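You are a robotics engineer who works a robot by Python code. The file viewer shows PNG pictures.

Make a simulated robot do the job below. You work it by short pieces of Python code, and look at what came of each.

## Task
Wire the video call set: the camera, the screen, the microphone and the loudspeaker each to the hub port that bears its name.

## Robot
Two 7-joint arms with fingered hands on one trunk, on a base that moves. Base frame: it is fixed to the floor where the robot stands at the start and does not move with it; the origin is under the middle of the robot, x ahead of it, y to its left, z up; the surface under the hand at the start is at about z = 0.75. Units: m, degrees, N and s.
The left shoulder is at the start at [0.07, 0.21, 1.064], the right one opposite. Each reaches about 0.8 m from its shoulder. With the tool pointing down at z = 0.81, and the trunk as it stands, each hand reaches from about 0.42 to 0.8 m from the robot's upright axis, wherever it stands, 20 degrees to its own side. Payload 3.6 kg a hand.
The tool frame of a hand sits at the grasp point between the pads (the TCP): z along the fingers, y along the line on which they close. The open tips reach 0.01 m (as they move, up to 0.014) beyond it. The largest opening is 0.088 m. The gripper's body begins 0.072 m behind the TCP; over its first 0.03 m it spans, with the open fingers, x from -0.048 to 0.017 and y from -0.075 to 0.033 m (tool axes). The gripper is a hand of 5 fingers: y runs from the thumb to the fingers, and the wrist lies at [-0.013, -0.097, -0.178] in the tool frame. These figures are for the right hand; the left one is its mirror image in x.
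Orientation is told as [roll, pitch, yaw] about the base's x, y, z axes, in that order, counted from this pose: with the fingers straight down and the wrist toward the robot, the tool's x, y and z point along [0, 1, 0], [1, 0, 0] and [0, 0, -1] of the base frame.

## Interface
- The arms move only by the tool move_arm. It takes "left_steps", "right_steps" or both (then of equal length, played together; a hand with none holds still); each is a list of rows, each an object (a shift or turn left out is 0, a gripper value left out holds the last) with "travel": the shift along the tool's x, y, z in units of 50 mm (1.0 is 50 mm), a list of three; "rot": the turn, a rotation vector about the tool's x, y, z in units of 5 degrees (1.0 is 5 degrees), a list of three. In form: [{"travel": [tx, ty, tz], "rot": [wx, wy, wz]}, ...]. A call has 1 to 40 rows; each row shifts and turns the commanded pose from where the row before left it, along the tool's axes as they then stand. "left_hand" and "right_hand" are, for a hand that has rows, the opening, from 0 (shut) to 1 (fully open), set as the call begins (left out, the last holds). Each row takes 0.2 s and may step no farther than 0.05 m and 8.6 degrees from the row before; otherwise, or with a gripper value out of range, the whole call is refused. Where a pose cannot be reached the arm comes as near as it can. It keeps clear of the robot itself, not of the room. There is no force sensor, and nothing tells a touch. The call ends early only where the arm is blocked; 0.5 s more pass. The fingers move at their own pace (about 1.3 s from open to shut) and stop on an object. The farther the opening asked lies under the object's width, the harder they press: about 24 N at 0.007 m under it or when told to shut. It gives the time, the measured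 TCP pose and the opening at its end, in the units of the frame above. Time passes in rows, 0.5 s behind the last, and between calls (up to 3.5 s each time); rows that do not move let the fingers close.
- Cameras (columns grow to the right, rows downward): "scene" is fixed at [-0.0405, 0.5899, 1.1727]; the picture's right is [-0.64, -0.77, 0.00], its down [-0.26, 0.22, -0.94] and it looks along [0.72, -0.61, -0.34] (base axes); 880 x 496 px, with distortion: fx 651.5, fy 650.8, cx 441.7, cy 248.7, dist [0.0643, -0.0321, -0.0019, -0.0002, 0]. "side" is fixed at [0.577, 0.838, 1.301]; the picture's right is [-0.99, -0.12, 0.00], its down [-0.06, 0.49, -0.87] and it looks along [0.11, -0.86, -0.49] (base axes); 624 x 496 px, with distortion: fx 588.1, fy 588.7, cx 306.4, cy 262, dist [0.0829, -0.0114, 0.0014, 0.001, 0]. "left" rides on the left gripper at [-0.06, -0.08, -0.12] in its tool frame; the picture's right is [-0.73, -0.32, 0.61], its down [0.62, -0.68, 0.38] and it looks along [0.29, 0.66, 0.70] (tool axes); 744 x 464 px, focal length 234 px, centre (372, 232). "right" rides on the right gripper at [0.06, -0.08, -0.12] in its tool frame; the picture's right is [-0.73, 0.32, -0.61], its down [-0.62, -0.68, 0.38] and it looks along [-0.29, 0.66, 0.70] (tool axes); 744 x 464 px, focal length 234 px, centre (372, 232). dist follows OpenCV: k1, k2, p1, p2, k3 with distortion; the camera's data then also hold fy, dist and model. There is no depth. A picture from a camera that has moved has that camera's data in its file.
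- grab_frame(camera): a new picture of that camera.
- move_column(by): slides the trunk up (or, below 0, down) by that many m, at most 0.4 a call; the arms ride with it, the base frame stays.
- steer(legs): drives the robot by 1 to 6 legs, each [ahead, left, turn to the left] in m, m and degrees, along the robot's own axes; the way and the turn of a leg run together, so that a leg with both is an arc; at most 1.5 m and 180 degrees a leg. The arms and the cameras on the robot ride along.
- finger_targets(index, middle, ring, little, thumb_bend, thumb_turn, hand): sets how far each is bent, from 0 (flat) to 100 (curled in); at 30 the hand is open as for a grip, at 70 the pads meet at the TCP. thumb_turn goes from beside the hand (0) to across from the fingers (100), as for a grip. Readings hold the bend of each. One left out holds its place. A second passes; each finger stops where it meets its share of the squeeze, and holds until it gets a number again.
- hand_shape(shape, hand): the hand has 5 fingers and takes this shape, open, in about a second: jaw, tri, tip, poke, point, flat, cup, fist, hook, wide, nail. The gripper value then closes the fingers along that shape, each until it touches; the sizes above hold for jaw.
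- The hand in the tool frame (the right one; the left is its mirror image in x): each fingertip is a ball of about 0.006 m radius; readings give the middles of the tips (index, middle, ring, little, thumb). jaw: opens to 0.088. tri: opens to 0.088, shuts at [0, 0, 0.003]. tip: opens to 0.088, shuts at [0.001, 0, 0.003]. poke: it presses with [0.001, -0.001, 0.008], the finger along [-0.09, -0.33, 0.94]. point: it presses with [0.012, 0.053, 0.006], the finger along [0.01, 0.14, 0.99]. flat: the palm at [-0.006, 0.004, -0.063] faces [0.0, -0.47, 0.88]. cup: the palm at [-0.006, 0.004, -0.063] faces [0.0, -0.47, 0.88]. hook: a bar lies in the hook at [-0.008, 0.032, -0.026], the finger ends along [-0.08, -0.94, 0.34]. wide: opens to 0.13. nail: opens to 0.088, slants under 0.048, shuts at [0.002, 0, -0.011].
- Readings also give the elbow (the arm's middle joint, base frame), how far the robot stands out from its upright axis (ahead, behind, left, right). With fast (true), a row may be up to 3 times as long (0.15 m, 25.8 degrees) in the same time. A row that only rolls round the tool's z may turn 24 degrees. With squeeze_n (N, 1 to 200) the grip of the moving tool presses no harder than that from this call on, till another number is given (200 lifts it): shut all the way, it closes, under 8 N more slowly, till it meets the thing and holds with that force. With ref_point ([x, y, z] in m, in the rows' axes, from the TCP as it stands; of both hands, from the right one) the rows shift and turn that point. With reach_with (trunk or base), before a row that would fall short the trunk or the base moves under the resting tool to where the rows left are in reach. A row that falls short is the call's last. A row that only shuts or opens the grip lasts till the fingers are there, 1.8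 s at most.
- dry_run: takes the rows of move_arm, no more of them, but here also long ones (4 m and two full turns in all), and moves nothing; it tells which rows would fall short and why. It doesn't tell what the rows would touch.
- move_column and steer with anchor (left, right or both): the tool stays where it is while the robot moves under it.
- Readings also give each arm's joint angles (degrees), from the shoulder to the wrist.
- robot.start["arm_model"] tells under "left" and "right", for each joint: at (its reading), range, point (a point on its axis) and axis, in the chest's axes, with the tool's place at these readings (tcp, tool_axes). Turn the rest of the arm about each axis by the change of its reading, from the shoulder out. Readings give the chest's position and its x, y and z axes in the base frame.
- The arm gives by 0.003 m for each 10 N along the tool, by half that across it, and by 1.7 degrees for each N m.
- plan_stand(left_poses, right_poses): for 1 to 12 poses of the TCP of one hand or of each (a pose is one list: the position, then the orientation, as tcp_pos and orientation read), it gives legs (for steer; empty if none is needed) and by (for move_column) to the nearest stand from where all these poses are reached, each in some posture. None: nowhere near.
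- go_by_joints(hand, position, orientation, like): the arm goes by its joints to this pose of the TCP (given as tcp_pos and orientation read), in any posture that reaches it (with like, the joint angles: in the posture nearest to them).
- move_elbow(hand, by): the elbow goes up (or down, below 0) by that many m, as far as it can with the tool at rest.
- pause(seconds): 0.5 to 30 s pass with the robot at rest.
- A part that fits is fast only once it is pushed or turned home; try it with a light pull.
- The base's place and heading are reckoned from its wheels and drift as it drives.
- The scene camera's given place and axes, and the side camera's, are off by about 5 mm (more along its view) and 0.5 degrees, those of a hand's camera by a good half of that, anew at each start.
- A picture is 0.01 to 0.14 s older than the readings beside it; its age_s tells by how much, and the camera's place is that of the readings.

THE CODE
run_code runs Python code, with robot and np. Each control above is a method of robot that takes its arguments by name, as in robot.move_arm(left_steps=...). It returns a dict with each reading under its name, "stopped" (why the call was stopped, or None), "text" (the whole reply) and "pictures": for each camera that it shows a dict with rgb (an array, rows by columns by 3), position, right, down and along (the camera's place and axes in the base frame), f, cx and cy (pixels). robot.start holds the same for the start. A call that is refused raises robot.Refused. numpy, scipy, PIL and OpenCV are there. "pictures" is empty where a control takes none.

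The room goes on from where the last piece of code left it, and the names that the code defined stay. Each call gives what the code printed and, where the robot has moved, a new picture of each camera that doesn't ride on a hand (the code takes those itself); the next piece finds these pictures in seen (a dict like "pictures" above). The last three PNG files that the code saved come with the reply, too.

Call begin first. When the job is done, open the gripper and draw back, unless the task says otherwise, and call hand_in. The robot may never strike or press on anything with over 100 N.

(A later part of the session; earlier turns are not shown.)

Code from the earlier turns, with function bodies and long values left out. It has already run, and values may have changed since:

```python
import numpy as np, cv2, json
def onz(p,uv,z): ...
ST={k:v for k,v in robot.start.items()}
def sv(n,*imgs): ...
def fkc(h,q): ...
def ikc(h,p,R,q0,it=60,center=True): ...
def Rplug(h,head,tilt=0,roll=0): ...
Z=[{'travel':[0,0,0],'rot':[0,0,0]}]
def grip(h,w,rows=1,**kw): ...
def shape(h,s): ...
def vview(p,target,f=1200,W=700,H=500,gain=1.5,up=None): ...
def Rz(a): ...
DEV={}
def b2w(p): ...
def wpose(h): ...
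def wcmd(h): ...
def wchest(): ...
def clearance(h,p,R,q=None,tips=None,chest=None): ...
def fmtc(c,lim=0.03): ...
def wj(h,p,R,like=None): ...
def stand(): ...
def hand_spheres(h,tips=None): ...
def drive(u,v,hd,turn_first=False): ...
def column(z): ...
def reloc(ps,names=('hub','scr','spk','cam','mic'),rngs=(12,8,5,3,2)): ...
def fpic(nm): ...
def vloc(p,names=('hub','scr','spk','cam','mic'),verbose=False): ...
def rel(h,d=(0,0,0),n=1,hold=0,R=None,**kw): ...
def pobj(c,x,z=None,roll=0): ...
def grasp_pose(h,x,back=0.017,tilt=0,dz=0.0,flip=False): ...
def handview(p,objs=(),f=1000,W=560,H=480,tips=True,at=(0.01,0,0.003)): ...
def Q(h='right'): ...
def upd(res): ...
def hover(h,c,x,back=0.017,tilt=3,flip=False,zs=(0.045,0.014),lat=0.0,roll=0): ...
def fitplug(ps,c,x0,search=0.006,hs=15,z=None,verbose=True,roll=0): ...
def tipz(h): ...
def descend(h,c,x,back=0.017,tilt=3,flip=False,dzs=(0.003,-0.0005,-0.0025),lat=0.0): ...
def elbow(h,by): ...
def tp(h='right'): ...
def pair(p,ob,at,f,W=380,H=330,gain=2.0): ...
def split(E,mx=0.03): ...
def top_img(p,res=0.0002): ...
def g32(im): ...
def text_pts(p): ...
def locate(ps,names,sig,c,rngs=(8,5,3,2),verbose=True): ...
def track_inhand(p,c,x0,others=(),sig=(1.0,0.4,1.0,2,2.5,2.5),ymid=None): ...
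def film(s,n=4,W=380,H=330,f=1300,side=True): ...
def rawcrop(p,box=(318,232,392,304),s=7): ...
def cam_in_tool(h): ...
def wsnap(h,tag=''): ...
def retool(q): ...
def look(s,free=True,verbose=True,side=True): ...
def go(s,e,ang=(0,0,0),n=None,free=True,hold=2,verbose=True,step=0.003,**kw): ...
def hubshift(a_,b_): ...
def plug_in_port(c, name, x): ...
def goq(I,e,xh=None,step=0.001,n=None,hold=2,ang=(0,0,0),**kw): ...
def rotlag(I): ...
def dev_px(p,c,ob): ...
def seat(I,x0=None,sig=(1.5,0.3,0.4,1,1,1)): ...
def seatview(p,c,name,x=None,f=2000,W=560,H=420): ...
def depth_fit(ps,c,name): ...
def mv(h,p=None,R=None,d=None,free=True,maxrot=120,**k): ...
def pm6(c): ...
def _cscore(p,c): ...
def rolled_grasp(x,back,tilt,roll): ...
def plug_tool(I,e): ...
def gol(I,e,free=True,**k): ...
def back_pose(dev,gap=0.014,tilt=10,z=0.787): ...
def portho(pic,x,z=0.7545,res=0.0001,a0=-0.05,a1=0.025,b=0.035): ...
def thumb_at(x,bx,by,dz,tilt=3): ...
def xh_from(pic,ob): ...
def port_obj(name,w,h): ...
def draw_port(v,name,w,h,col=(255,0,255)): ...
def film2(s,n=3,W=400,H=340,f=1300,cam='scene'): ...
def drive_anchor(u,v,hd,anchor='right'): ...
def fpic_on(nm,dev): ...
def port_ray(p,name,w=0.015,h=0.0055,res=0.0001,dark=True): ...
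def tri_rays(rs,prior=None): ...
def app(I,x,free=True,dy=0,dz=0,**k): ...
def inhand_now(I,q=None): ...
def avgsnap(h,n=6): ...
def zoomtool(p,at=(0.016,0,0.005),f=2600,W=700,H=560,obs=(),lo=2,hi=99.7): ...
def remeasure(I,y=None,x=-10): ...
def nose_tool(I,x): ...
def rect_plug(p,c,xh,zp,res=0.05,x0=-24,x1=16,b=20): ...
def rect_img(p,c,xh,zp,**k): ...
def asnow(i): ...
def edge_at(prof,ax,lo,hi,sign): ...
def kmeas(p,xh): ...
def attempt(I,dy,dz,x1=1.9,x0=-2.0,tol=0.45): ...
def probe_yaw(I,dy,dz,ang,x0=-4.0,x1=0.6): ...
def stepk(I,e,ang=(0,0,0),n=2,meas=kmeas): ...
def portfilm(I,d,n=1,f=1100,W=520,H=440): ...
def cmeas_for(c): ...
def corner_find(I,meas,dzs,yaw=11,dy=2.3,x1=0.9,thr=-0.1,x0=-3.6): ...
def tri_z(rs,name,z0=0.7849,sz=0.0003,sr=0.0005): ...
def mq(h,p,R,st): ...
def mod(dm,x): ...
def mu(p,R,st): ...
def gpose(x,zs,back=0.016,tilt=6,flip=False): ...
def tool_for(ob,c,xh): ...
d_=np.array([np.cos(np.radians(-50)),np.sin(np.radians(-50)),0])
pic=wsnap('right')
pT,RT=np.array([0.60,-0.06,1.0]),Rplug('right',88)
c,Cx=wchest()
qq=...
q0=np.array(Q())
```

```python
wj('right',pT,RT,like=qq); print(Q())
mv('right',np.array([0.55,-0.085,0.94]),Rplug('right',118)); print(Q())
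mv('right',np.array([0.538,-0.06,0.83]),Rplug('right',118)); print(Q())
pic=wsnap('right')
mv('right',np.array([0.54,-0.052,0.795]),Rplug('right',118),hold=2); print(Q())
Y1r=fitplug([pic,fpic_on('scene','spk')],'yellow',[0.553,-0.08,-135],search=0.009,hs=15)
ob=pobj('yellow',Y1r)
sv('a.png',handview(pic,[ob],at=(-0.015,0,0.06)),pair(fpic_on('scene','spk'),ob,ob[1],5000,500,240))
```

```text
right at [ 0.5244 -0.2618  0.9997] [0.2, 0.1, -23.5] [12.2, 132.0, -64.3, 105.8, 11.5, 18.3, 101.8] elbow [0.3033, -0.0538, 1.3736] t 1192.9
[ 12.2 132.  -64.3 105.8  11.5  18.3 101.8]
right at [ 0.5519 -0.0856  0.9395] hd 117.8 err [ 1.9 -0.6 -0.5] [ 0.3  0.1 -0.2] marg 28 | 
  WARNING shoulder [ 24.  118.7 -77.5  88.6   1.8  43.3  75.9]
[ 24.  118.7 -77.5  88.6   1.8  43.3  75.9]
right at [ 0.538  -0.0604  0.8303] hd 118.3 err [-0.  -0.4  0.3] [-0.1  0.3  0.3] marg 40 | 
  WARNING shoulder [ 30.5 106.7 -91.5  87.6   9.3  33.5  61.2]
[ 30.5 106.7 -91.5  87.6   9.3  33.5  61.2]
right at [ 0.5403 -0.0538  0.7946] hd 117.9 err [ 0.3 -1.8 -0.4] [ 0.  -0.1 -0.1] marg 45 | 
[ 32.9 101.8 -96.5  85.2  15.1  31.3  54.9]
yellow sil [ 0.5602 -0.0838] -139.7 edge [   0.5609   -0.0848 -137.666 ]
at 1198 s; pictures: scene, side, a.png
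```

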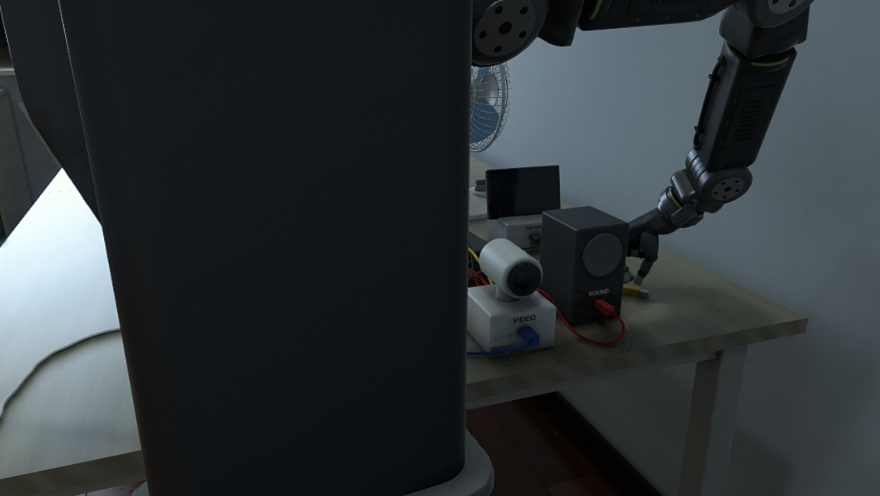

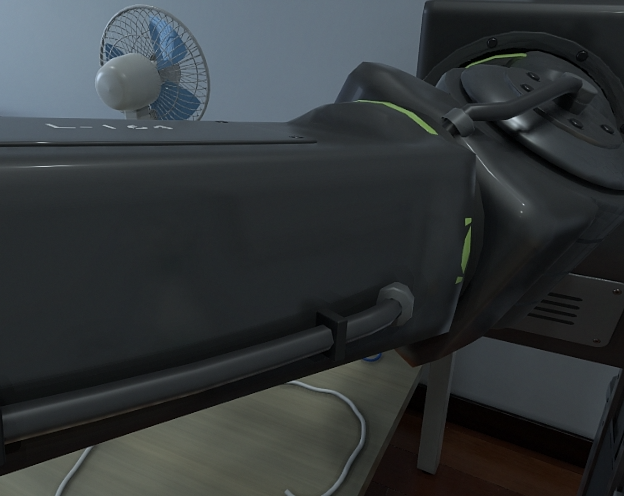

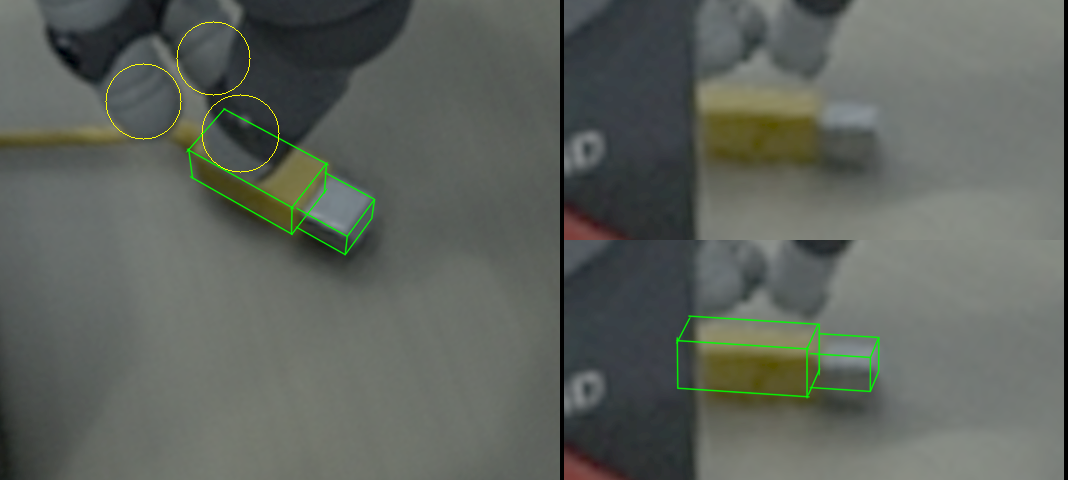

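```python
midp=np.r_[Y1r[:2],0]-Rz(Y1r[2])@[0.016,0,0]; n_=Rz(Y1r[2])@[0,-1,0]
R_=Rplug('right',122); p_=midp+n_*0.019-R_@[-0.007,0.007,0]; p_[2]=0.770; print(p_)
mv('right',p_+[0,0,0.015],R_,hold=1); mv('right',p_,R_,ignore=('table',),hold=2,step=0.006)
tz=tipz('right'); rel('right',[0,0,-(tz.min()-8.3)*1e-3],hold=2); print(tipz('right'))
d_=np.array([np.cos(np.radians(-42)),np.sin(np.radians(-42)),0])
ims=[]
for k in range(2):
    mv('right',d=d_*0.04,ignore=('table',),step=0.004,free=False); print(tipz('right'),Q())
    ims.append(vview(fpic('scene'),wpose('right')[0],4000,400,300,2.2)['rgb'])
mv('right',d=-d_*0.008+[0,0,0.008],ignore=('table',),free=False); mv('right',d=[0,0,0.10]); mv('right',np.array([0.66,-0.12,0.90]),Rplug('right',60))
pic=vloc(wsnap('right'))
sv('a.png',np.uint8(np.clip(pic['rgb']*1.5,0,255)),np.vstack(ims))
```

```text
[ 0.5503 -0.0577  0.77  ]
right at [ 0.5487 -0.0575  0.7844] hd 121.9 err [-1.6  0.2 -0.6] [ 0.   0.  -0.1] marg 46 | 
right at [ 0.55   -0.0579  0.7705] hd 121.9 err [-0.2 -0.2  0.5] [ 0.   0.  -0.1] marg 46 | table-middle 9
[9.1122 8.4878 9.4002]
right at [ 0.5807 -0.0839  0.7647] hd 121.9 err [0.8 0.6 1.5] [ 0.1  0.1 -0.1] marg 40 | table-middle 4
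[10.1122  9.789  10.4002] [ 32.3  89.4 -93.2  64.2   7.   41.5  61.2]
right at [ 0.6089 -0.111   0.7616] hd 121.9 err [-0.7  0.3 -1.6] [ 0.   0.  -0.1] marg 31 | table-middle 1
[7.  6.7 7.3] [ 34.8  81.7 -91.6  47.9   1.   49.8  67.2]
right at [ 0.6029 -0.1056  0.7705] hd 121.9 err [-0.8  0.3 -0.7] [ 0.   0.  -0.1] marg 33 | table-middle 9
right at [ 0.6036 -0.1047  0.8699] hd 122.3 err [-0.   1.3 -1.3] [-0.3  0.1  0.3] marg 33 | 
right at [ 0.6601 -0.1171  0.8998] hd 60.2 err [ 0.1  2.9 -0.2] [0.2 0.1 0.2] marg 12 | 
  WARNING shoulder [-19.5 118.7 -43.2  90.4 -18.8  -1.4 159.7]
at 1211 s; pictures: scene, side, a.png
```

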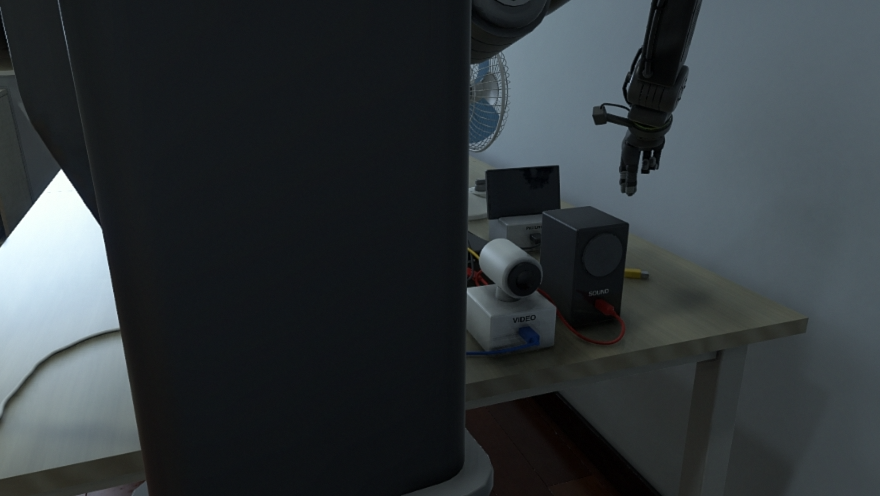

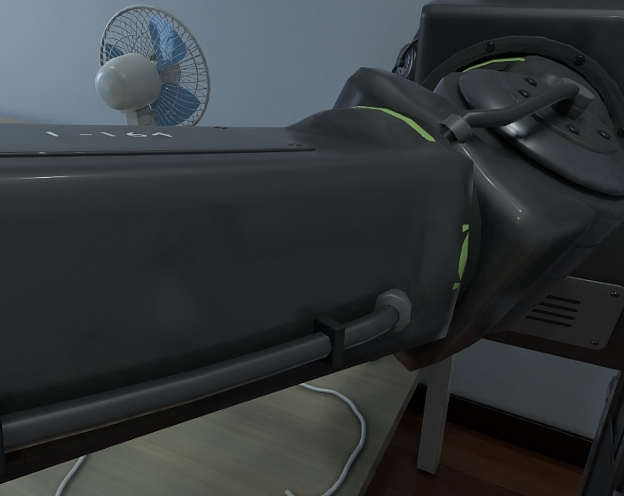

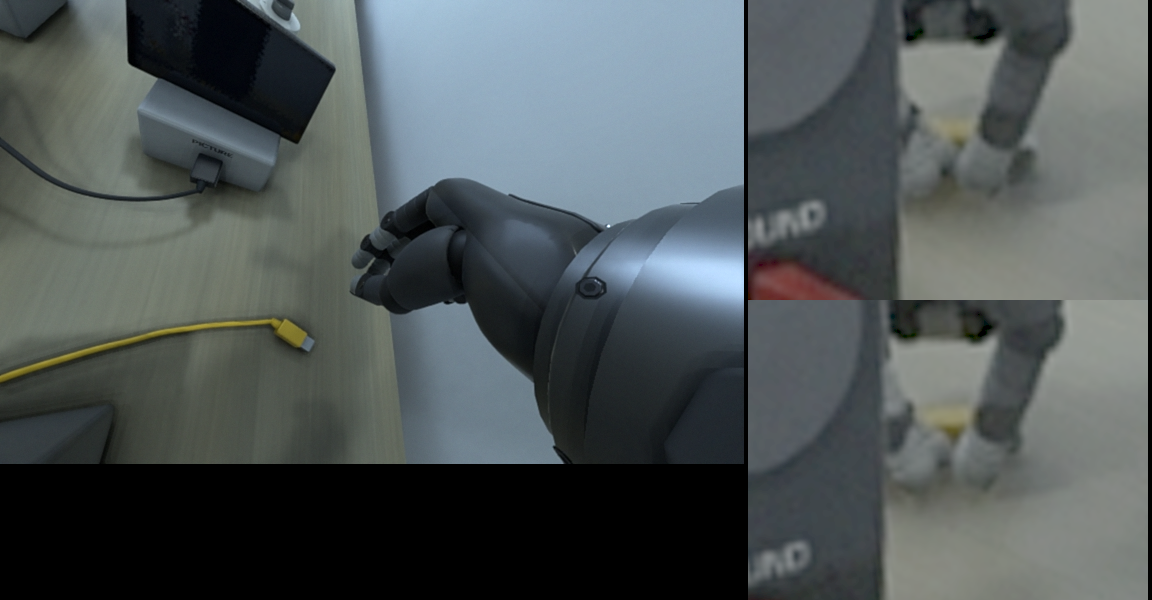

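```python
X=onz(pic,[301,340],0.758); X2=onz(pic,[280,326],0.758); hd0=np.degrees(np.arctan2(*(X-X2)[1::-1])); print(X,hd0)
Y1=fitplug([pic],'yellow',[X[0],X[1],hd0],search=0.006,hs=15)
gp,gR=grasp_pose('right',Y1,0.0145,0,flip=True); print(fmtc(clearance('right',gp,gR),0.05))
c,Cx=wchest()
for seed in (Q(),[30,100,-80,80,90,-15,30]):
    qq,e,m=ikc('right',Cx.T@(gp-c),Cx.T@gR,seed,it=60,center=True); print(qq.round(0),e,m)
```

```text
[ 0.6265 -0.1325  0.758 ] -122.06410615987762
yellow sil [ 0.6267 -0.1319] -122.1 edge [   0.6264   -0.1328 -122.1414]
spk-hcam -3, table-middle 1
[-61.  96.   1.  78.   6.  -9. 120.] 6.356255921928459e-09 5.362418648004514
[ 18.  90. -71.  78.  32. -11.  87.] 2.7126993629739857e-10 57.43194196622831
at 1211 s; pictures: none, as the robot has not moved
```

```python
gp,gR=grasp_pose('right',Y1,0.0145,13,flip=True); print(fmtc(clearance('right',gp,gR),0.05))
pT=gp+[0.01,-0.01,0.18]; c,Cx=wchest()
qq,e,m=ikc('right',Cx.T@(pT-c),Cx.T@gR,[25,115,-75,90,50,-10,70],it=30,center=False); print(qq.round(0),e,m)
mv('right',d=[0,0,0.04])
q0=np.array(Q()); worst=1
for s in np.linspace(0,1,9):
    pc,Rc,pts,axs=fkc('right',q0+(qq-q0)*s); cl=clearance('right',c+Cx@pc,Cx@Rc,q0+(qq-q0)*s); worst=min(worst,min(v[0] for v in cl.values()))
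print('worst',worst); assert worst>0.05 and e<1e-3
wj('right',pT,gR,like=qq)
grip('right',0.025)
Y1,pic=hover('right','yellow',Y1,back=0.0145,tilt=13,flip=True,zs=(0.045,0.018))
sv('a.png',handview(pic,[pobj('yellow',Y1)],at=(0,0,0.015)),np.uint8(np.clip(pic['rgb']*1.5,0,255))[:,:640]); print(Q(),tipz('right'))
```

```text
table-middle -0, spk-hcam 22
[-26. 127. -54.  86.  71.  27.  89.] 4.200512002237577e-06 19.85748174240298
right at [ 0.6598 -0.1181  0.9393] hd 60.2 err [-0.3  1.  -0.6] [0.2 0.2 0.1] marg 13 | 
  WARNING shoulder [-13.5 123.7 -47.3  92.8 -17.    2.2 159.3]
worst 0.10293699099877623
right at [ 0.5379 -0.3431  0.9417] [12.9, 0.3, -53.4] [-24.1, 126.1, -54.1, 86.4, 67.8, 25.3, 90.0] elbow [0.404, -0.1006, 1.3334] t 1214.6
right width 0.0248 bend [59.0, 59.0, 95.0, 96.0, 59.0, 100.0] 
   tips mm [[7.0, 18.2, 2.5], [-7.0, 17.9, 2.6], [-21.2, -5.4, -46.7], [-30.8, -6.2, -50.8], [-0.7, -19.1, 1.7]]
right at [ 0.6352 -0.1222  0.8073] hd 57.9 err [ 1.5 -1.1  0.3] [0.1 0.3 0.1] marg 40 | 
  WARNING shoulder [-25.8 100.3 -39.1  77.2  63.4  11.5  74.7]
yellow sil [ 0.628  -0.1327] -118.6 edge [   0.6275   -0.1334 -120.0295]
right at [ 0.636  -0.1221  0.7806] hd 60.0 err [ 1.6 -0.7  0.6] [0.  0.1 0.1] marg 25 | table-middle 18
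  WARNING shoulder [-41.1  93.7 -19.8  71.5  44.1  11.1  86.9]
yellow sil [ 0.6269 -0.1328] -121.0 edge [   0.6262   -0.1338 -121.8261]
[-41.1  93.7 -19.8  71.5  44.1  11.1  86.9] [27.707  24.4607 26.8194]
at 1219 s; pictures: scene, side, a.png
```

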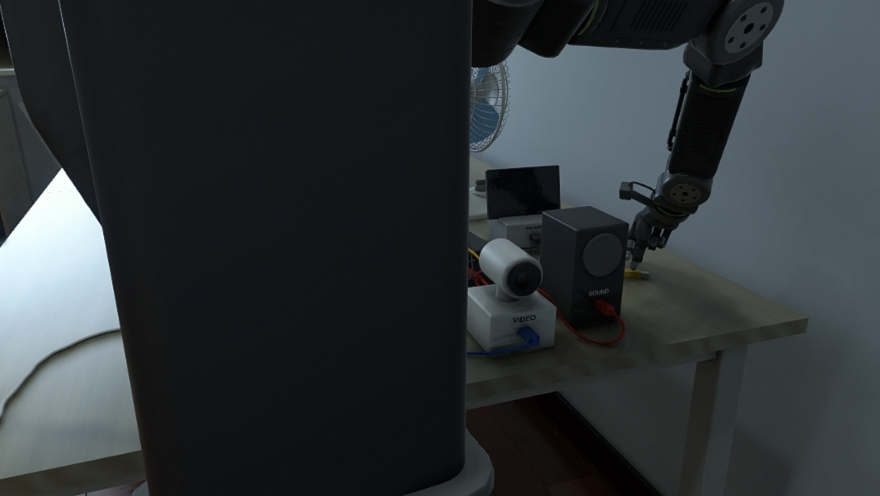

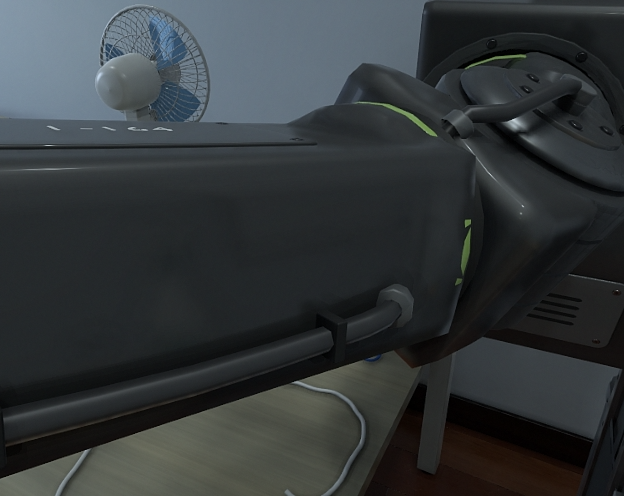

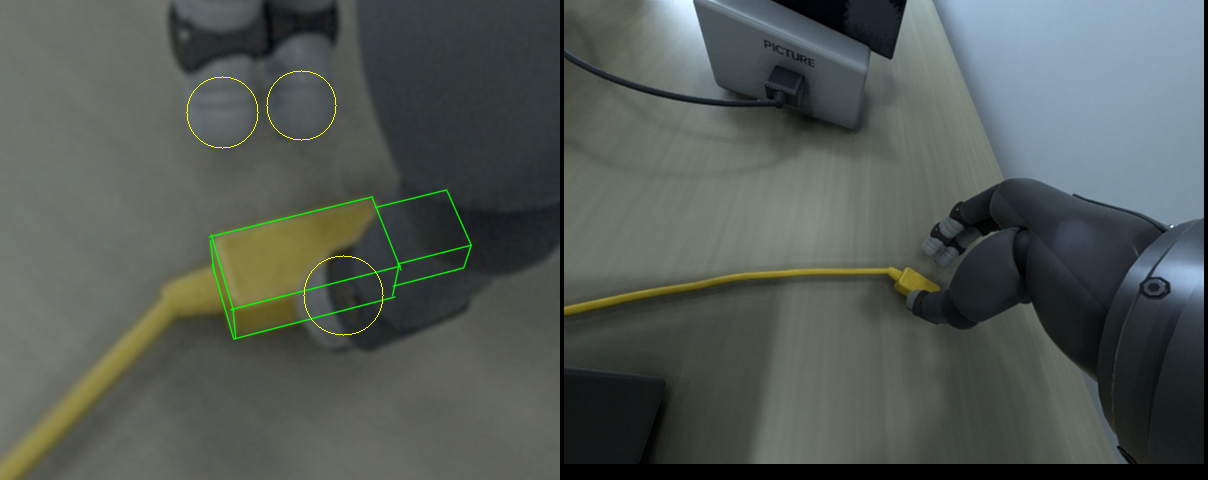

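```python
descend('right','yellow',Y1,back=0.0145,tilt=11,flip=True,dzs=(0.006,0.002))
tz=tipz('right').min()
if tz>7.4: rel('right',[0,0,-(tz-6.8)*1e-3],hold=2); print(tipz('right'))
grip('right',0,squeeze_n=10)
rel('right',[0.003,0.002,0.012],n=3,hold=1)
mv('right',np.array([0.665,-0.10,0.81]),Rplug('right',70,11),free=False)
pic=wsnap('right')
sv('a.png',handview(pic,[],at=(0,0,0.005)),np.uint8(np.clip(pic['rgb']*1.5,0,255))[:,:640]); print(Q(),tp())
```

```text
right at [ 0.634  -0.1218  0.7688] hd 58.0 err [0.4 0.1 0.8] [-0.1 -0.1 -0.2] marg 26 | table-middle 7, spk-hcam 20
  WARNING shoulder [-39.9  90.2 -17.   72.5  40.9   4.9  86.1]
   tip heights [15.7 12.9 15. ]
right at [ 0.6336 -0.1209  0.7643] hd 58.0 err [0.  1.  0.3] [-0.1 -0.1 -0.2] marg 27 | table-middle 2, spk-hcam 18
  WARNING shoulder [-38.8  89.  -16.7  72.2  29.7   4.3  95.9]
   tip heights [11.2  8.4 10.5]
[8.5451 5.7746 7.731 ]
right width 0.0106 bend [66.0, 66.0, 99.0, 100.0, 64.0, 100.0] 
   tips mm [[8.7, 10.8, 2.8], [-8.1, 9.6, 3.8], [-20.6, -5.6, -52.0], [-29.8, -7.3, -55.3], [-0.4, -13.1, 2.5]]
right at [ 0.6644 -0.0992  0.8113] hd 70.1 err [-0.6  0.8  1.3] [-0.  -0.   0.1] marg 23 | 
  WARNING shoulder [-43.4 104.1 -22.7  75.3  51.7  16.4  80.6]
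[-43.4 104.1 -22.7  75.3  51.7  16.4  80.6] ([[8.7, 10.8, 2.8], [-8.1, 9.6, 3.8], [-0.4, -13.1, 2.5]], 0.0106)
at 1226 s; pictures: scene, side, a.png
```

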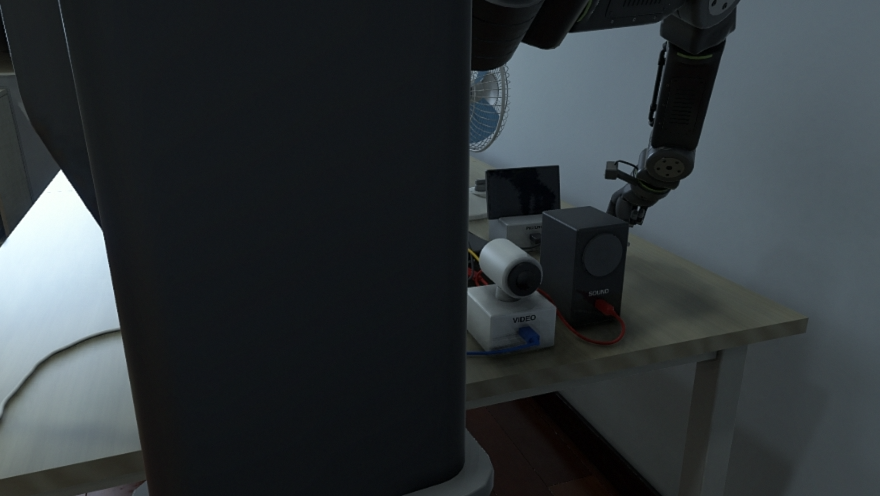

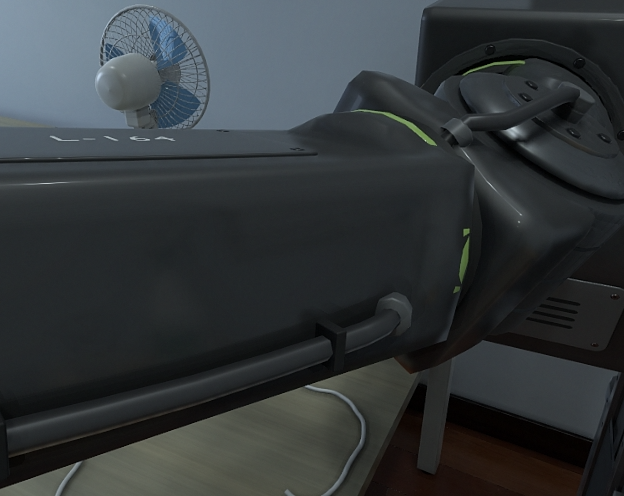

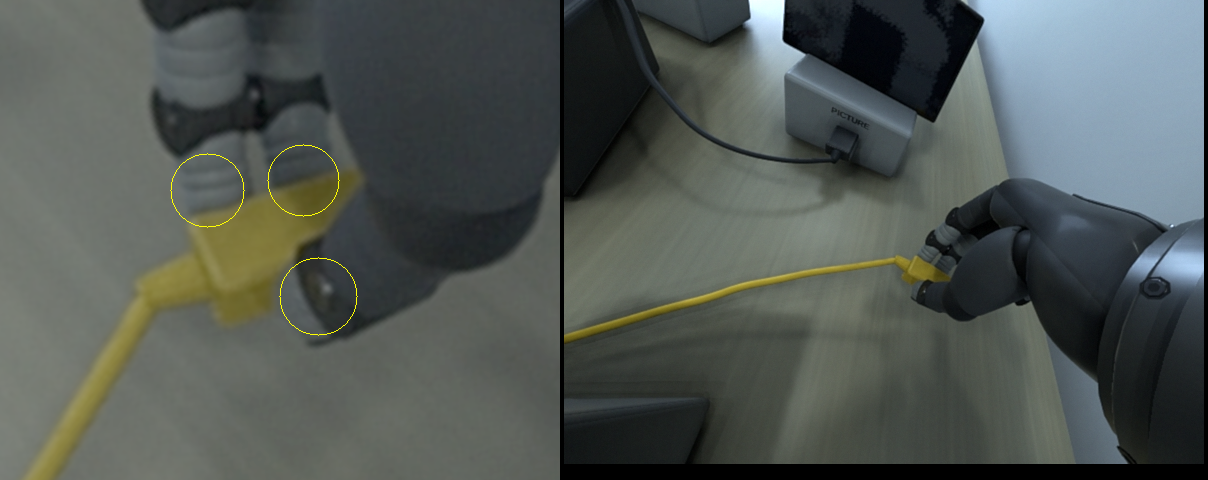

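```python
mv('right',np.array([0.695,-0.06,0.79]),Rplug('right',68,11),free=False)
mv('right',np.array([0.695,-0.06,0.767]),free=False,ignore=('table',),hold=2,step=0.006)
tz=tipz('right').min(); rel('right',[0,0,-(tz-7.2)*1e-3],hold=2); print(tipz('right'))
grip('right',0.0175,rows=2); grip('right',0.028,rows=2)
mv('right',d=[0,0,0.03],ignore=('table',),free=False,step=0.006)
mv('right',np.array([0.70,-0.04,0.90]),Rplug('right',65,4)); print(Q())
mv('right',np.array([0.72,0.05,0.95]),Rplug('right',70,0)); print(Q())
pic=vloc(wsnap('right'))
sv('a.png',np.uint8(np.clip(pic['rgb']*1.5,0,255)))
```

```text
right at [ 0.6931 -0.0604  0.7911] hd 68.2 err [-1.9 -0.4  1.1] [-0.2 -0.1  0.2] marg 9 | 
  WARNING shoulder [-56.9  99.3   0.9  79.2  50.1   3.6  77.1]
DRY: right hand would fall short: row 3, 4 (row 3: joint 1 at its end (1 is at the shoulder); short by 0.006 m and 0.0 degrees; another posture of the arm reaches the last pose; with reach_with the robot looks for a place from which the rows are in reach)
right fingertips at the last pose, as now bent (base frame): [[0.624, -0.296, 0.765], [0.613, -0.308, 0.762], [0.587, -0.315, 0.817], [0.58, -0.323, 0.819], [0.602, -0.286, 0.765]]
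Traceback (most recent call last):
  File "code85", line 8, in mv
    r=_mv(h,p1,Rb,None,**k)
  File "code23", line 84, in mv
    r=goto(h,w2b(p),OFF['R'].T@R,n=min(n,40-hold),hold=hold,quiet=True,**kw)
  File "code7", line 7, in goto
    r=_goto(h,*a,**k)
  File "code4", line 17, in goto
    if not dry_ok(d): print('DRY:',d['text']); raise RuntimeError('dry run fails')
                                               ^^^^^^^^^^^^^^^^^^^^^^^^^^^^^^^^^^^
RuntimeError: dry run fails
at 1228 s; pictures: scene, side
```

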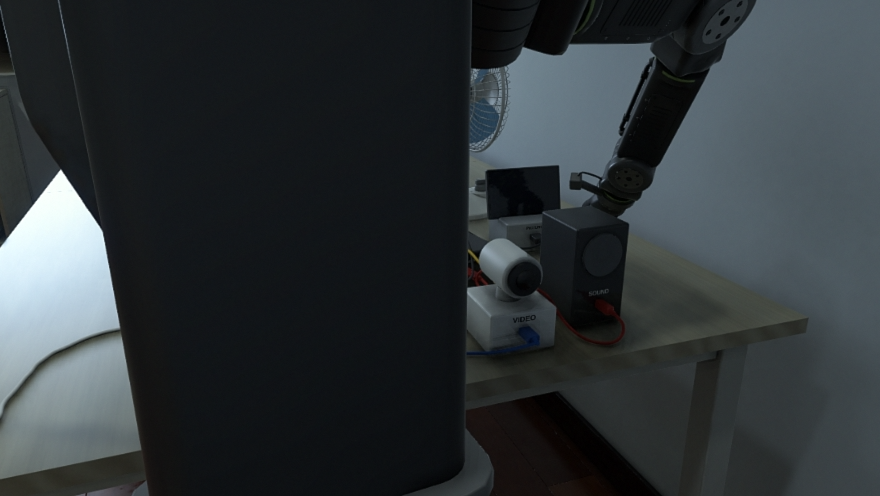

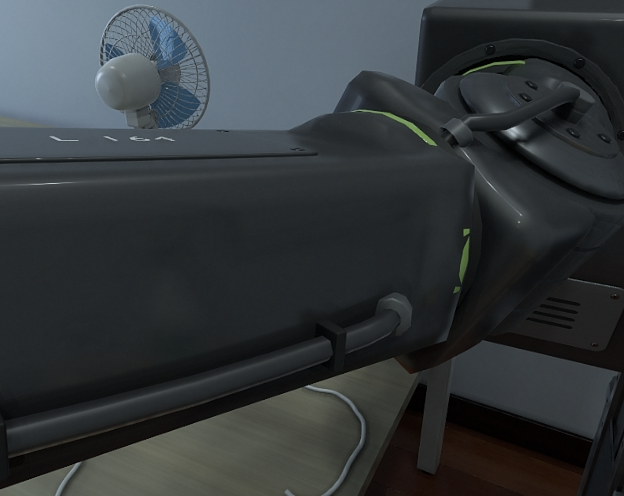

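```python
tz=tipz('right').min(); print(tz, fmtc(clearance('right',wpose('right')[0]-[0,0,0.028],wpose('right')[1],np.array(Q())),0.04))
column(ST['chest position'][2]-(tz-11)*1e-3); print(tipz('right'))
tz=tipz('right').min(); 
if tz>8: column(ST['chest position'][2]-(tz-7.3)*1e-3); print(tipz('right'))
```

```text
33.87042612182645 table-middle -0, spk-hcam 10
chest [0.3957, 0.3921, 1.1654] [-0.7, 0.24]
[16.4492 12.2578 14.9239]
chest [0.3954, 0.3925, 1.1621] [-0.695, 0.245]
[9.6522 5.4872 8.1009]
at 1229 s; pictures: scene, side
```

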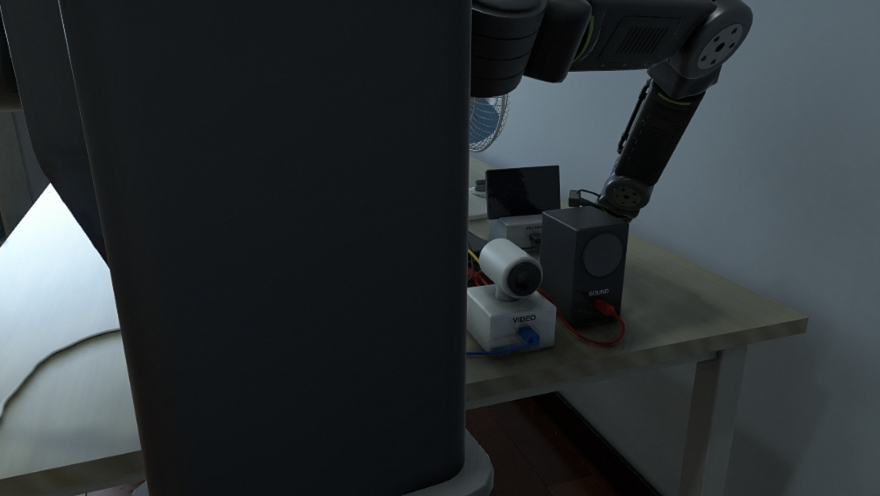

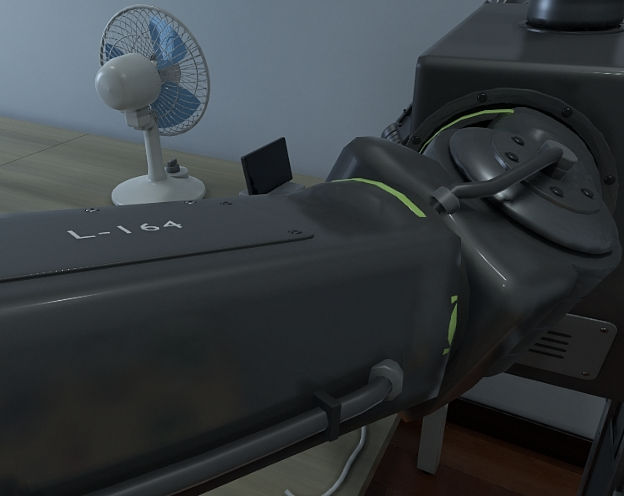

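```python
grip('right',0.0175,rows=2); grip('right',0.028,rows=2)
column(1.20); pic=wsnap('right'); im0=handview(pic,[],at=(0,0,0.035))
mv('right',np.array([0.70,-0.05,0.95]),Rplug('right',68,6)); print(Q())
pT,RT=np.array([0.71,-0.02,0.98]),Rplug('right',60,0); c,Cx=wchest()
qq,e,m=ikc('right',Cx.T@(pT-c),Cx.T@RT,[50,110,-75,105,65,-40,60],it=30,center=False); print(qq.round(0),e,m)
q0=np.array(Q()); worst=1
for s in np.linspace(0,1,9):
    pc,Rc,pts,axs=fkc('right',q0+(qq-q0)*s); cl=clearance('right',c+Cx@pc,Cx@Rc,q0+(qq-q0)*s); worst=min(worst,min(v[0] for v in cl.values())); print((c+Cx@pc).round(3),fmtc(cl,0.08))
sv('a.png',im0)
```

```text
right width 0.0163 bend [62.0, 62.0, 96.0, 97.0, 63.0, 100.0] 
   tips mm [[8.1, 14.1, 4.4], [-8.2, 15.4, 3.2], [-20.5, -5.6, -46.7], [-31.1, -6.8, -53.5], [-0.7, -15.6, 3.0]]
right width 0.0258 bend [57.0, 58.0, 95.0, 96.0, 58.0, 100.0] 
   tips mm [[7.6, 20.1, 3.3], [-7.8, 20.0, 2.8], [-20.5, -5.6, -46.7], [-30.7, -7.5, -51.8], [0.8, -20.8, 3.7]]
chest [0.3952, 0.3923, 1.1986] [-0.733, 0.207]
right at [ 0.7027 -0.048   0.9494] hd 67.7 err [ 2.7  2.  -0.6] [ 0.2  0.1 -0.2] marg 20 | 
  WARNING shoulder [-21.2 126.8 -38.3  96.9  62.4   5.4  82.9]
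[-21.2 126.8 -38.3  96.9  62.4   5.4  82.9]
[ 51. 100. -64. 106.  62. -51.  56.] 1.8800557488461046e-06 30.077490247891475
[ 0.7   -0.049  0.95 ] 
[ 0.693 -0.067  0.96 ] 
[ 0.686 -0.079  0.965] 
[ 0.681 -0.083  0.966] 
[ 0.68  -0.08   0.965] 
[ 0.683 -0.072  0.965] 
[ 0.689 -0.058  0.966] 
[ 0.699 -0.04   0.97 ] 
[ 0.71 -0.02  0.98]
at 1236 s; pictures: scene, side, a.png
```

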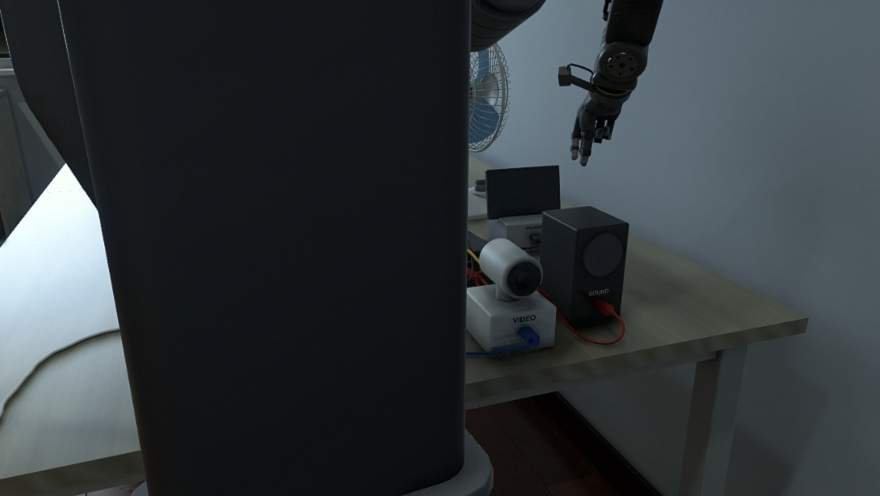

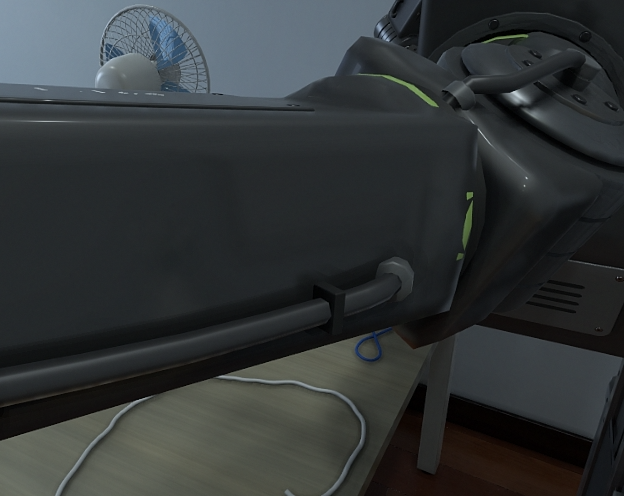

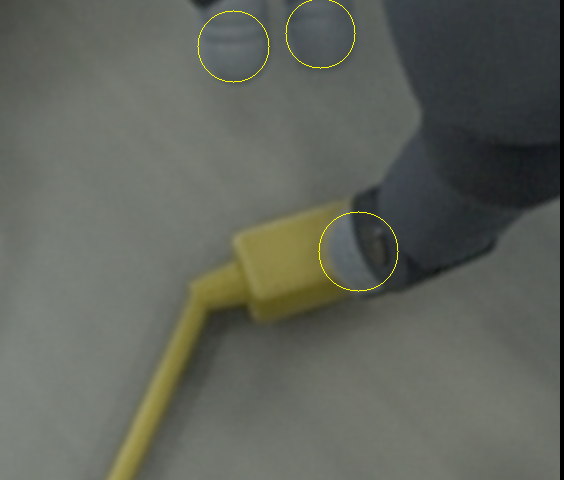

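```python
wj('right',pT,RT,like=qq)
st=tuple(stand())+(1.19,)
for u_ in (0.93,0.968): print(mu(np.array([u_,0.184,0.793]),Rplug('right',88),st),mu(np.array([u_,0.184,0.87]),Rplug('right',88),st))
mv('right',np.array([0.76,0.10,0.95]),Rplug('right',60)); print(Q())
pic=vloc(wsnap('right'))
sv('a.png',np.uint8(np.clip(pic['rgb']*1.5,0,255)))
```

```text
right at [ 0.6394 -0.2657  0.9803] [-0.1, -0.1, -51.4] [45.6, 101.7, -59.7, 106.3, 62.7, -49.7, 56.4] elbow [0.2955, -0.1168, 1.231] t 1237.9
(47, array([ 65.,  41., -87.,  51.,  65., -33.,  29.])) (40, array([ 76.,  48., -93.,  63.,  67., -40.,  34.]))
(15, array([ 68.,  24., -95.,  18.,  98., -30.,  -1.])) (41, array([ 75.,  38., -91.,  44.,  77., -39.,  20.]))
right at [0.759  0.1011 0.9504] hd 60.0 err [-1.   1.1  0.4] [-0.1 -0.  -0. ] marg 12 | 
[ 51.7  82.8 -61.3 112.3  46.7 -68.7  72.5]
at 1240 s; pictures: scene, side, a.png
```

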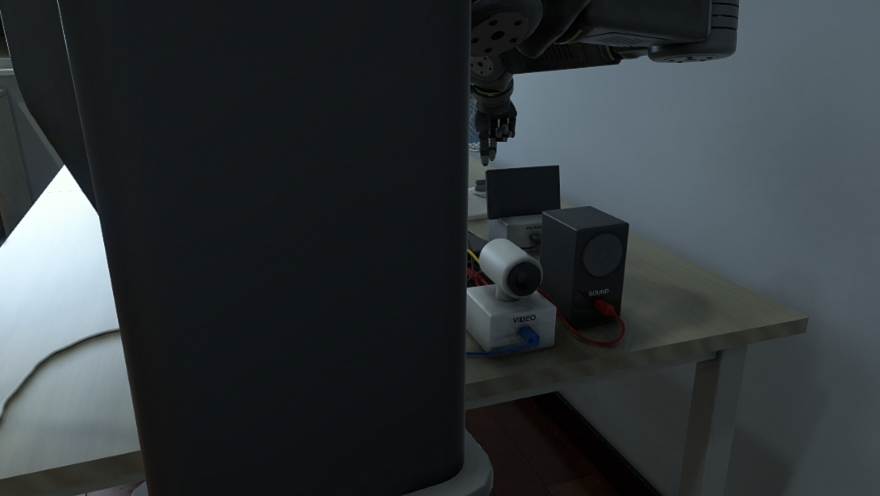

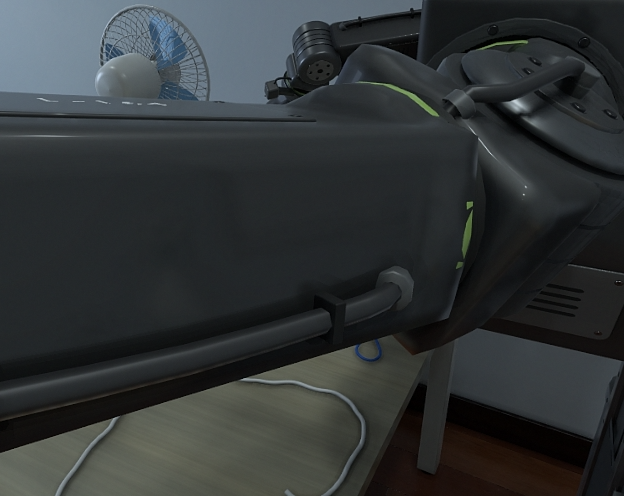

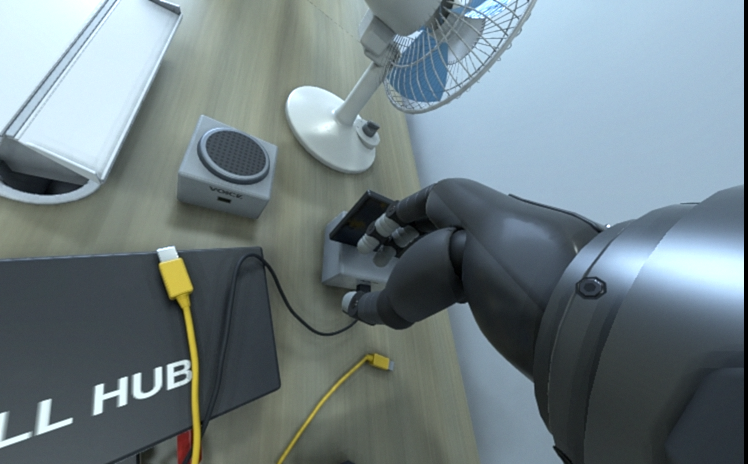

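```python
P4={'mg':(np.array([0.965,0.184,0.793]),Rplug('right',88)),'rp':(np.array([0.78,0.2,0.828]),Rplug('right',28,0)),'hi':(np.array([0.87,0.18,0.85]),Rplug('right',0,6)),
 'ins':(np.array([0.878,0.179,0.79]),Rplug('right',-2,6)),'ins2':(np.array([0.902,0.179,0.79]),Rplug('right',-2,10))}
for st in [(0.25,0.58,26,1.24),(0.25,0.58,26,1.20),(0.25,0.56,26,1.22),(0.25,0.60,26,1.22),(0.25,0.58,32,1.24)]:
    print(st,{k:mu(*v,st)[0] for k,v in P4.items()},mu(*P4['mg'],st)[1],mu(*P4['ins2'],st)[1])
```

```text
(0.25, 0.58, 26, 1.24) {'mg': 30, 'rp': 16, 'hi': 11, 'ins': 18, 'ins2': 20} [ 40.  61. -66.  33. 107. -23. -15.] [  61.   63. -107.   56.   59.  -60.  138.]
(0.25, 0.58, 26, 1.2) {'mg': 44, 'rp': 15, 'hi': 5, 'ins': 13, 'ins2': 16} [ 43.  70. -72.  46.  98. -24.  -0.] [  70.   69. -111.   65.   59.  -65.  139.]
(0.25, 0.56, 26, 1.22) {'mg': 44, 'rp': 11, 'hi': 7, 'ins': 14, 'ins2': 16} [ 44.  67. -75.  46.  94. -21.   6.] [  67.   65. -111.   63.   59.  -64.  141.]
(0.25, 0.6, 26, 1.22) {'mg': 30, 'rp': 19, 'hi': 10, 'ins': 17, 'ins2': 20} [ 40.  63. -63.  33. 108. -26. -19.] [  63.   67. -107.   58.   60.  -61.  136.]
(0.25, 0.58, 32, 1.24) {'mg': 35, 'rp': 24, 'hi': 12, 'ins': 20, 'ins2': 22} [ 23.  68. -51.  37. 108. -22. -15.] [  54.   72. -101.   60.   59.  -59.  140.]
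at 1240 s; pictures: none, as the robot has not moved
```

```python
mv('right',np.array([0.76,0.03,0.98]),Rplug('right',65))
column(1.24)
drive(0.25,0.585,27)
print(wpose('right')[0],Q())
mv('right',np.array([0.80,0.14,0.94]),Rplug('right',60))
q=avgsnap('right'); q=reloc([q],names=('hub','scr','spk','mic'))[0]; print(Q())
cm=np.r_[DEV['mic'][:2],0]+Rz(DEV['mic'][2])@[0.045,0,0]; print(cm)
mv('right',np.array([cm[0]+0.002,cm[1]+0.007,0.90]),Rplug('right',DEV['mic'][2]+90))
shape('right','wide'); upd(robot.move_arm(right_steps=Z*3,right_hand=0.86,squeeze_n=12)); print(ST['right_gripper_width'])
side0=fpic('side')
mv('right',np.array([cm[0]+0.002,cm[1]+0.007,0.83]))
pv=vloc(wsnap('right'),names=('hub','mic')); print(pv['tool'][0]-wpose('right')[0])
sv('a.png',np.uint8(np.clip(pv['rgb']*1.3,0,255)),vview(fpic('side'),np.array([0.91,0.177,0.81]),2600,460,464,2.2)['rgb']); print(Q())
```

```text
right at [0.7606 0.0315 0.9809] hd 64.9 err [0.6 1.5 0.9] [ 0.1 -0.  -0.1] marg 22 | 
chest [0.3958, 0.3917, 1.2393] [-0.777, 0.163]
stand [ 0.2529  0.5854 26.1618] t 1245.8
[0.907  0.3405 1.0223] [ 50.8  89.7 -57.5 103.8  58.6 -58.6  54.1]
right at [0.801  0.1422 0.9415] hd 60.2 err [1.  2.2 1.5] [ 0.2 -0.2  0.2] marg 35 | 
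  WARNING shoulder [ 42.3 111.8 -83.1 105.   45.8 -33.7  88.4]
locate mm [3.28 5.13 0.  ] deg [-0.   0.   0.8] n 124 med 0.23 text []
stand [ 0.2507  0.5848 26.9659]
[ 42.3 111.8 -83.1 105.   45.8 -33.7  88.4]
[0.9284 0.1778 0.    ]
right at [0.9308 0.1831 0.9014] hd 88.0 err [ 0.5 -1.7  1.4] [-0.  -0.2 -0.1] marg 56 | 
0.1118
right at [0.9302 0.1834 0.8307] hd 88.0 err [-0.2 -1.4  0.7] [-0.  -0.1 -0.1] marg 58 | 
[-0.0006  0.0007 -0.0007]
[ 33.5  79.2 -70.3  60.1  91.5 -17.3  13. ]
at 1256 s; pictures: scene, side, a.png
```

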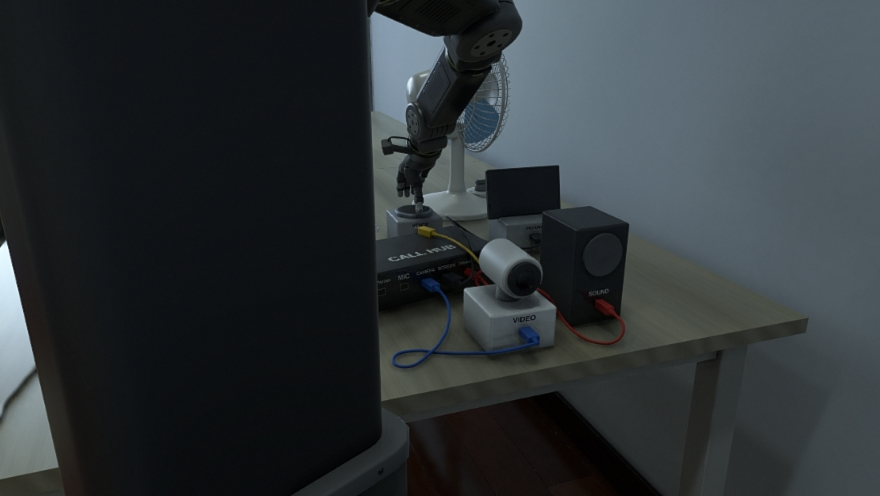

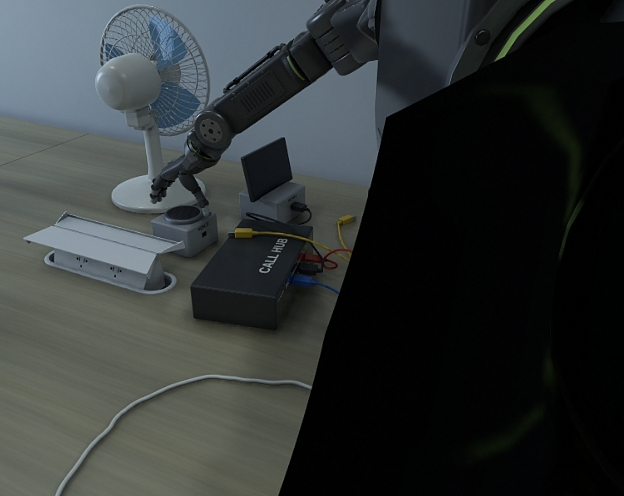

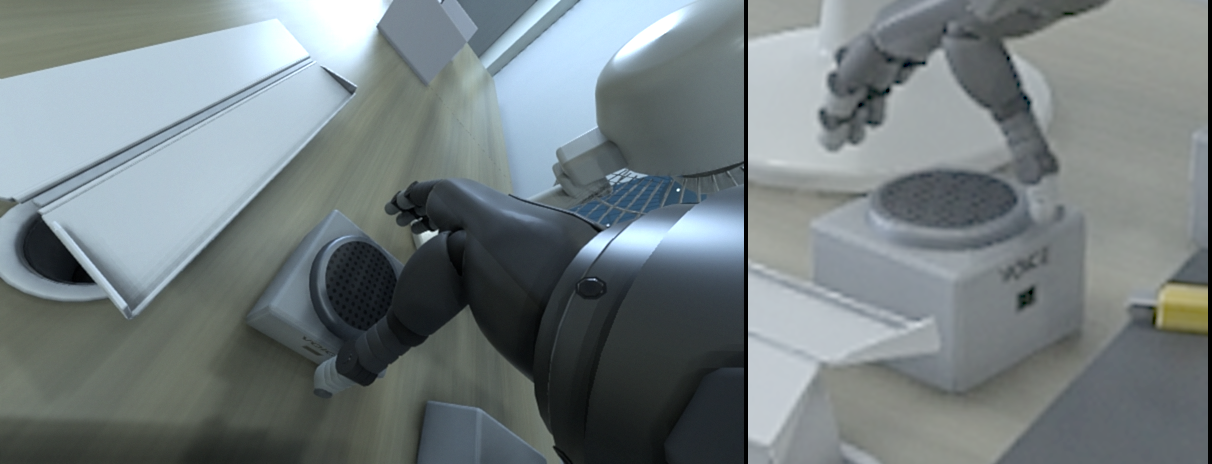

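```python
sdp=fpic('side'); scp=fpic('scene')
def wray(p_,uv):
    X=onz(p_,uv,1.05); d=X-p_['position']; return p_['position'],d/np.linalg.norm(d)
X,res,_=tri_rays([wray(sdp,[126,83]),wray(scp,[432,93])]); print('housing',X,res)
S_,N_=hand_spheres('right'); t_,R_=wpose('right'); Xs=S_[:,:3]@R_.T+t_+[0.036,0,0.05]; print('min dist',(np.linalg.norm(Xs-X,axis=1)-S_[:,3]).min()-0.075)
mv('right',np.array([cm[0]+0.002,cm[1]+0.007,0.793]),ignore=('mic','grille'),step=0.008)
rel('right',[-0.001,0,0],hold=1)
upd(robot.move_arm(right_steps=Z*2,right_hand=0.0,squeeze_n=12)); print(ST['right_gripper_width'],(np.array(ST['right_fingertips'])*1000).round(1).tolist())
for i in range(2):
    rel('right',[0.0195,-0.001,0],n=8,hold=1,R=Rz(3)@wcmd('right')[1])
    print(wpose('right')[0],((wpose('right')[0]-wcmd('right')[0])*1000).round(1),(np.array(ST['right_fingertips'])*1000).round(1).tolist())
rel('right',[-0.005,0,0],n=2,hold=1)
q1=wsnap('right')
sv('a.png',np.uint8(np.clip(q1['rgb']*1.3,0,255)),vview(fpic('side'),np.array([0.93,0.177,0.81]),2600,460,464,2.2)['rgb']); print(Q('right'),wpose('right')[0])
```

```text
housing [1.1244 0.0672 1.0154] [0.34, 0.34]
min dist 0.0802101949383371
right at [0.9308 0.1843 0.7919] hd 88.1 err [ 0.4 -0.5 -1.1] [0. 0. 0.] marg 50 | mic-middle 4, grille-middle 6
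0.0998 [[4.8, 52.4, -0.4], [-8.4, 48.9, 2.8], [-22.6, 49.7, 0.3], [-36.2, 50.4, -16.7], [0.3, -52.6, -1.2]]
[0.9461 0.1842 0.7951] [-2.9  0.5  2.4] [[5.2, 50.0, 1.5], [-8.6, 46.1, 3.1], [-23.7, 47.6, 1.0], [-35.6, 48.8, -17.1], [-0.5, -53.3, -1.7]]
[0.9655 0.1814 0.7952] [-3.  -1.3  2.5] [[5.2, 50.0, 1.5], [-9.0, 46.1, 3.9], [-23.3, 49.4, 1.0], [-36.0, 49.6, -18.5], [0.8, -56.0, -2.5]]
[ 35.9  59.2 -52.   25.4 112.9 -29.7 -36.4] [0.9645 0.1828 0.796 ]
at 1265 s; pictures: scene, side, a.png
```

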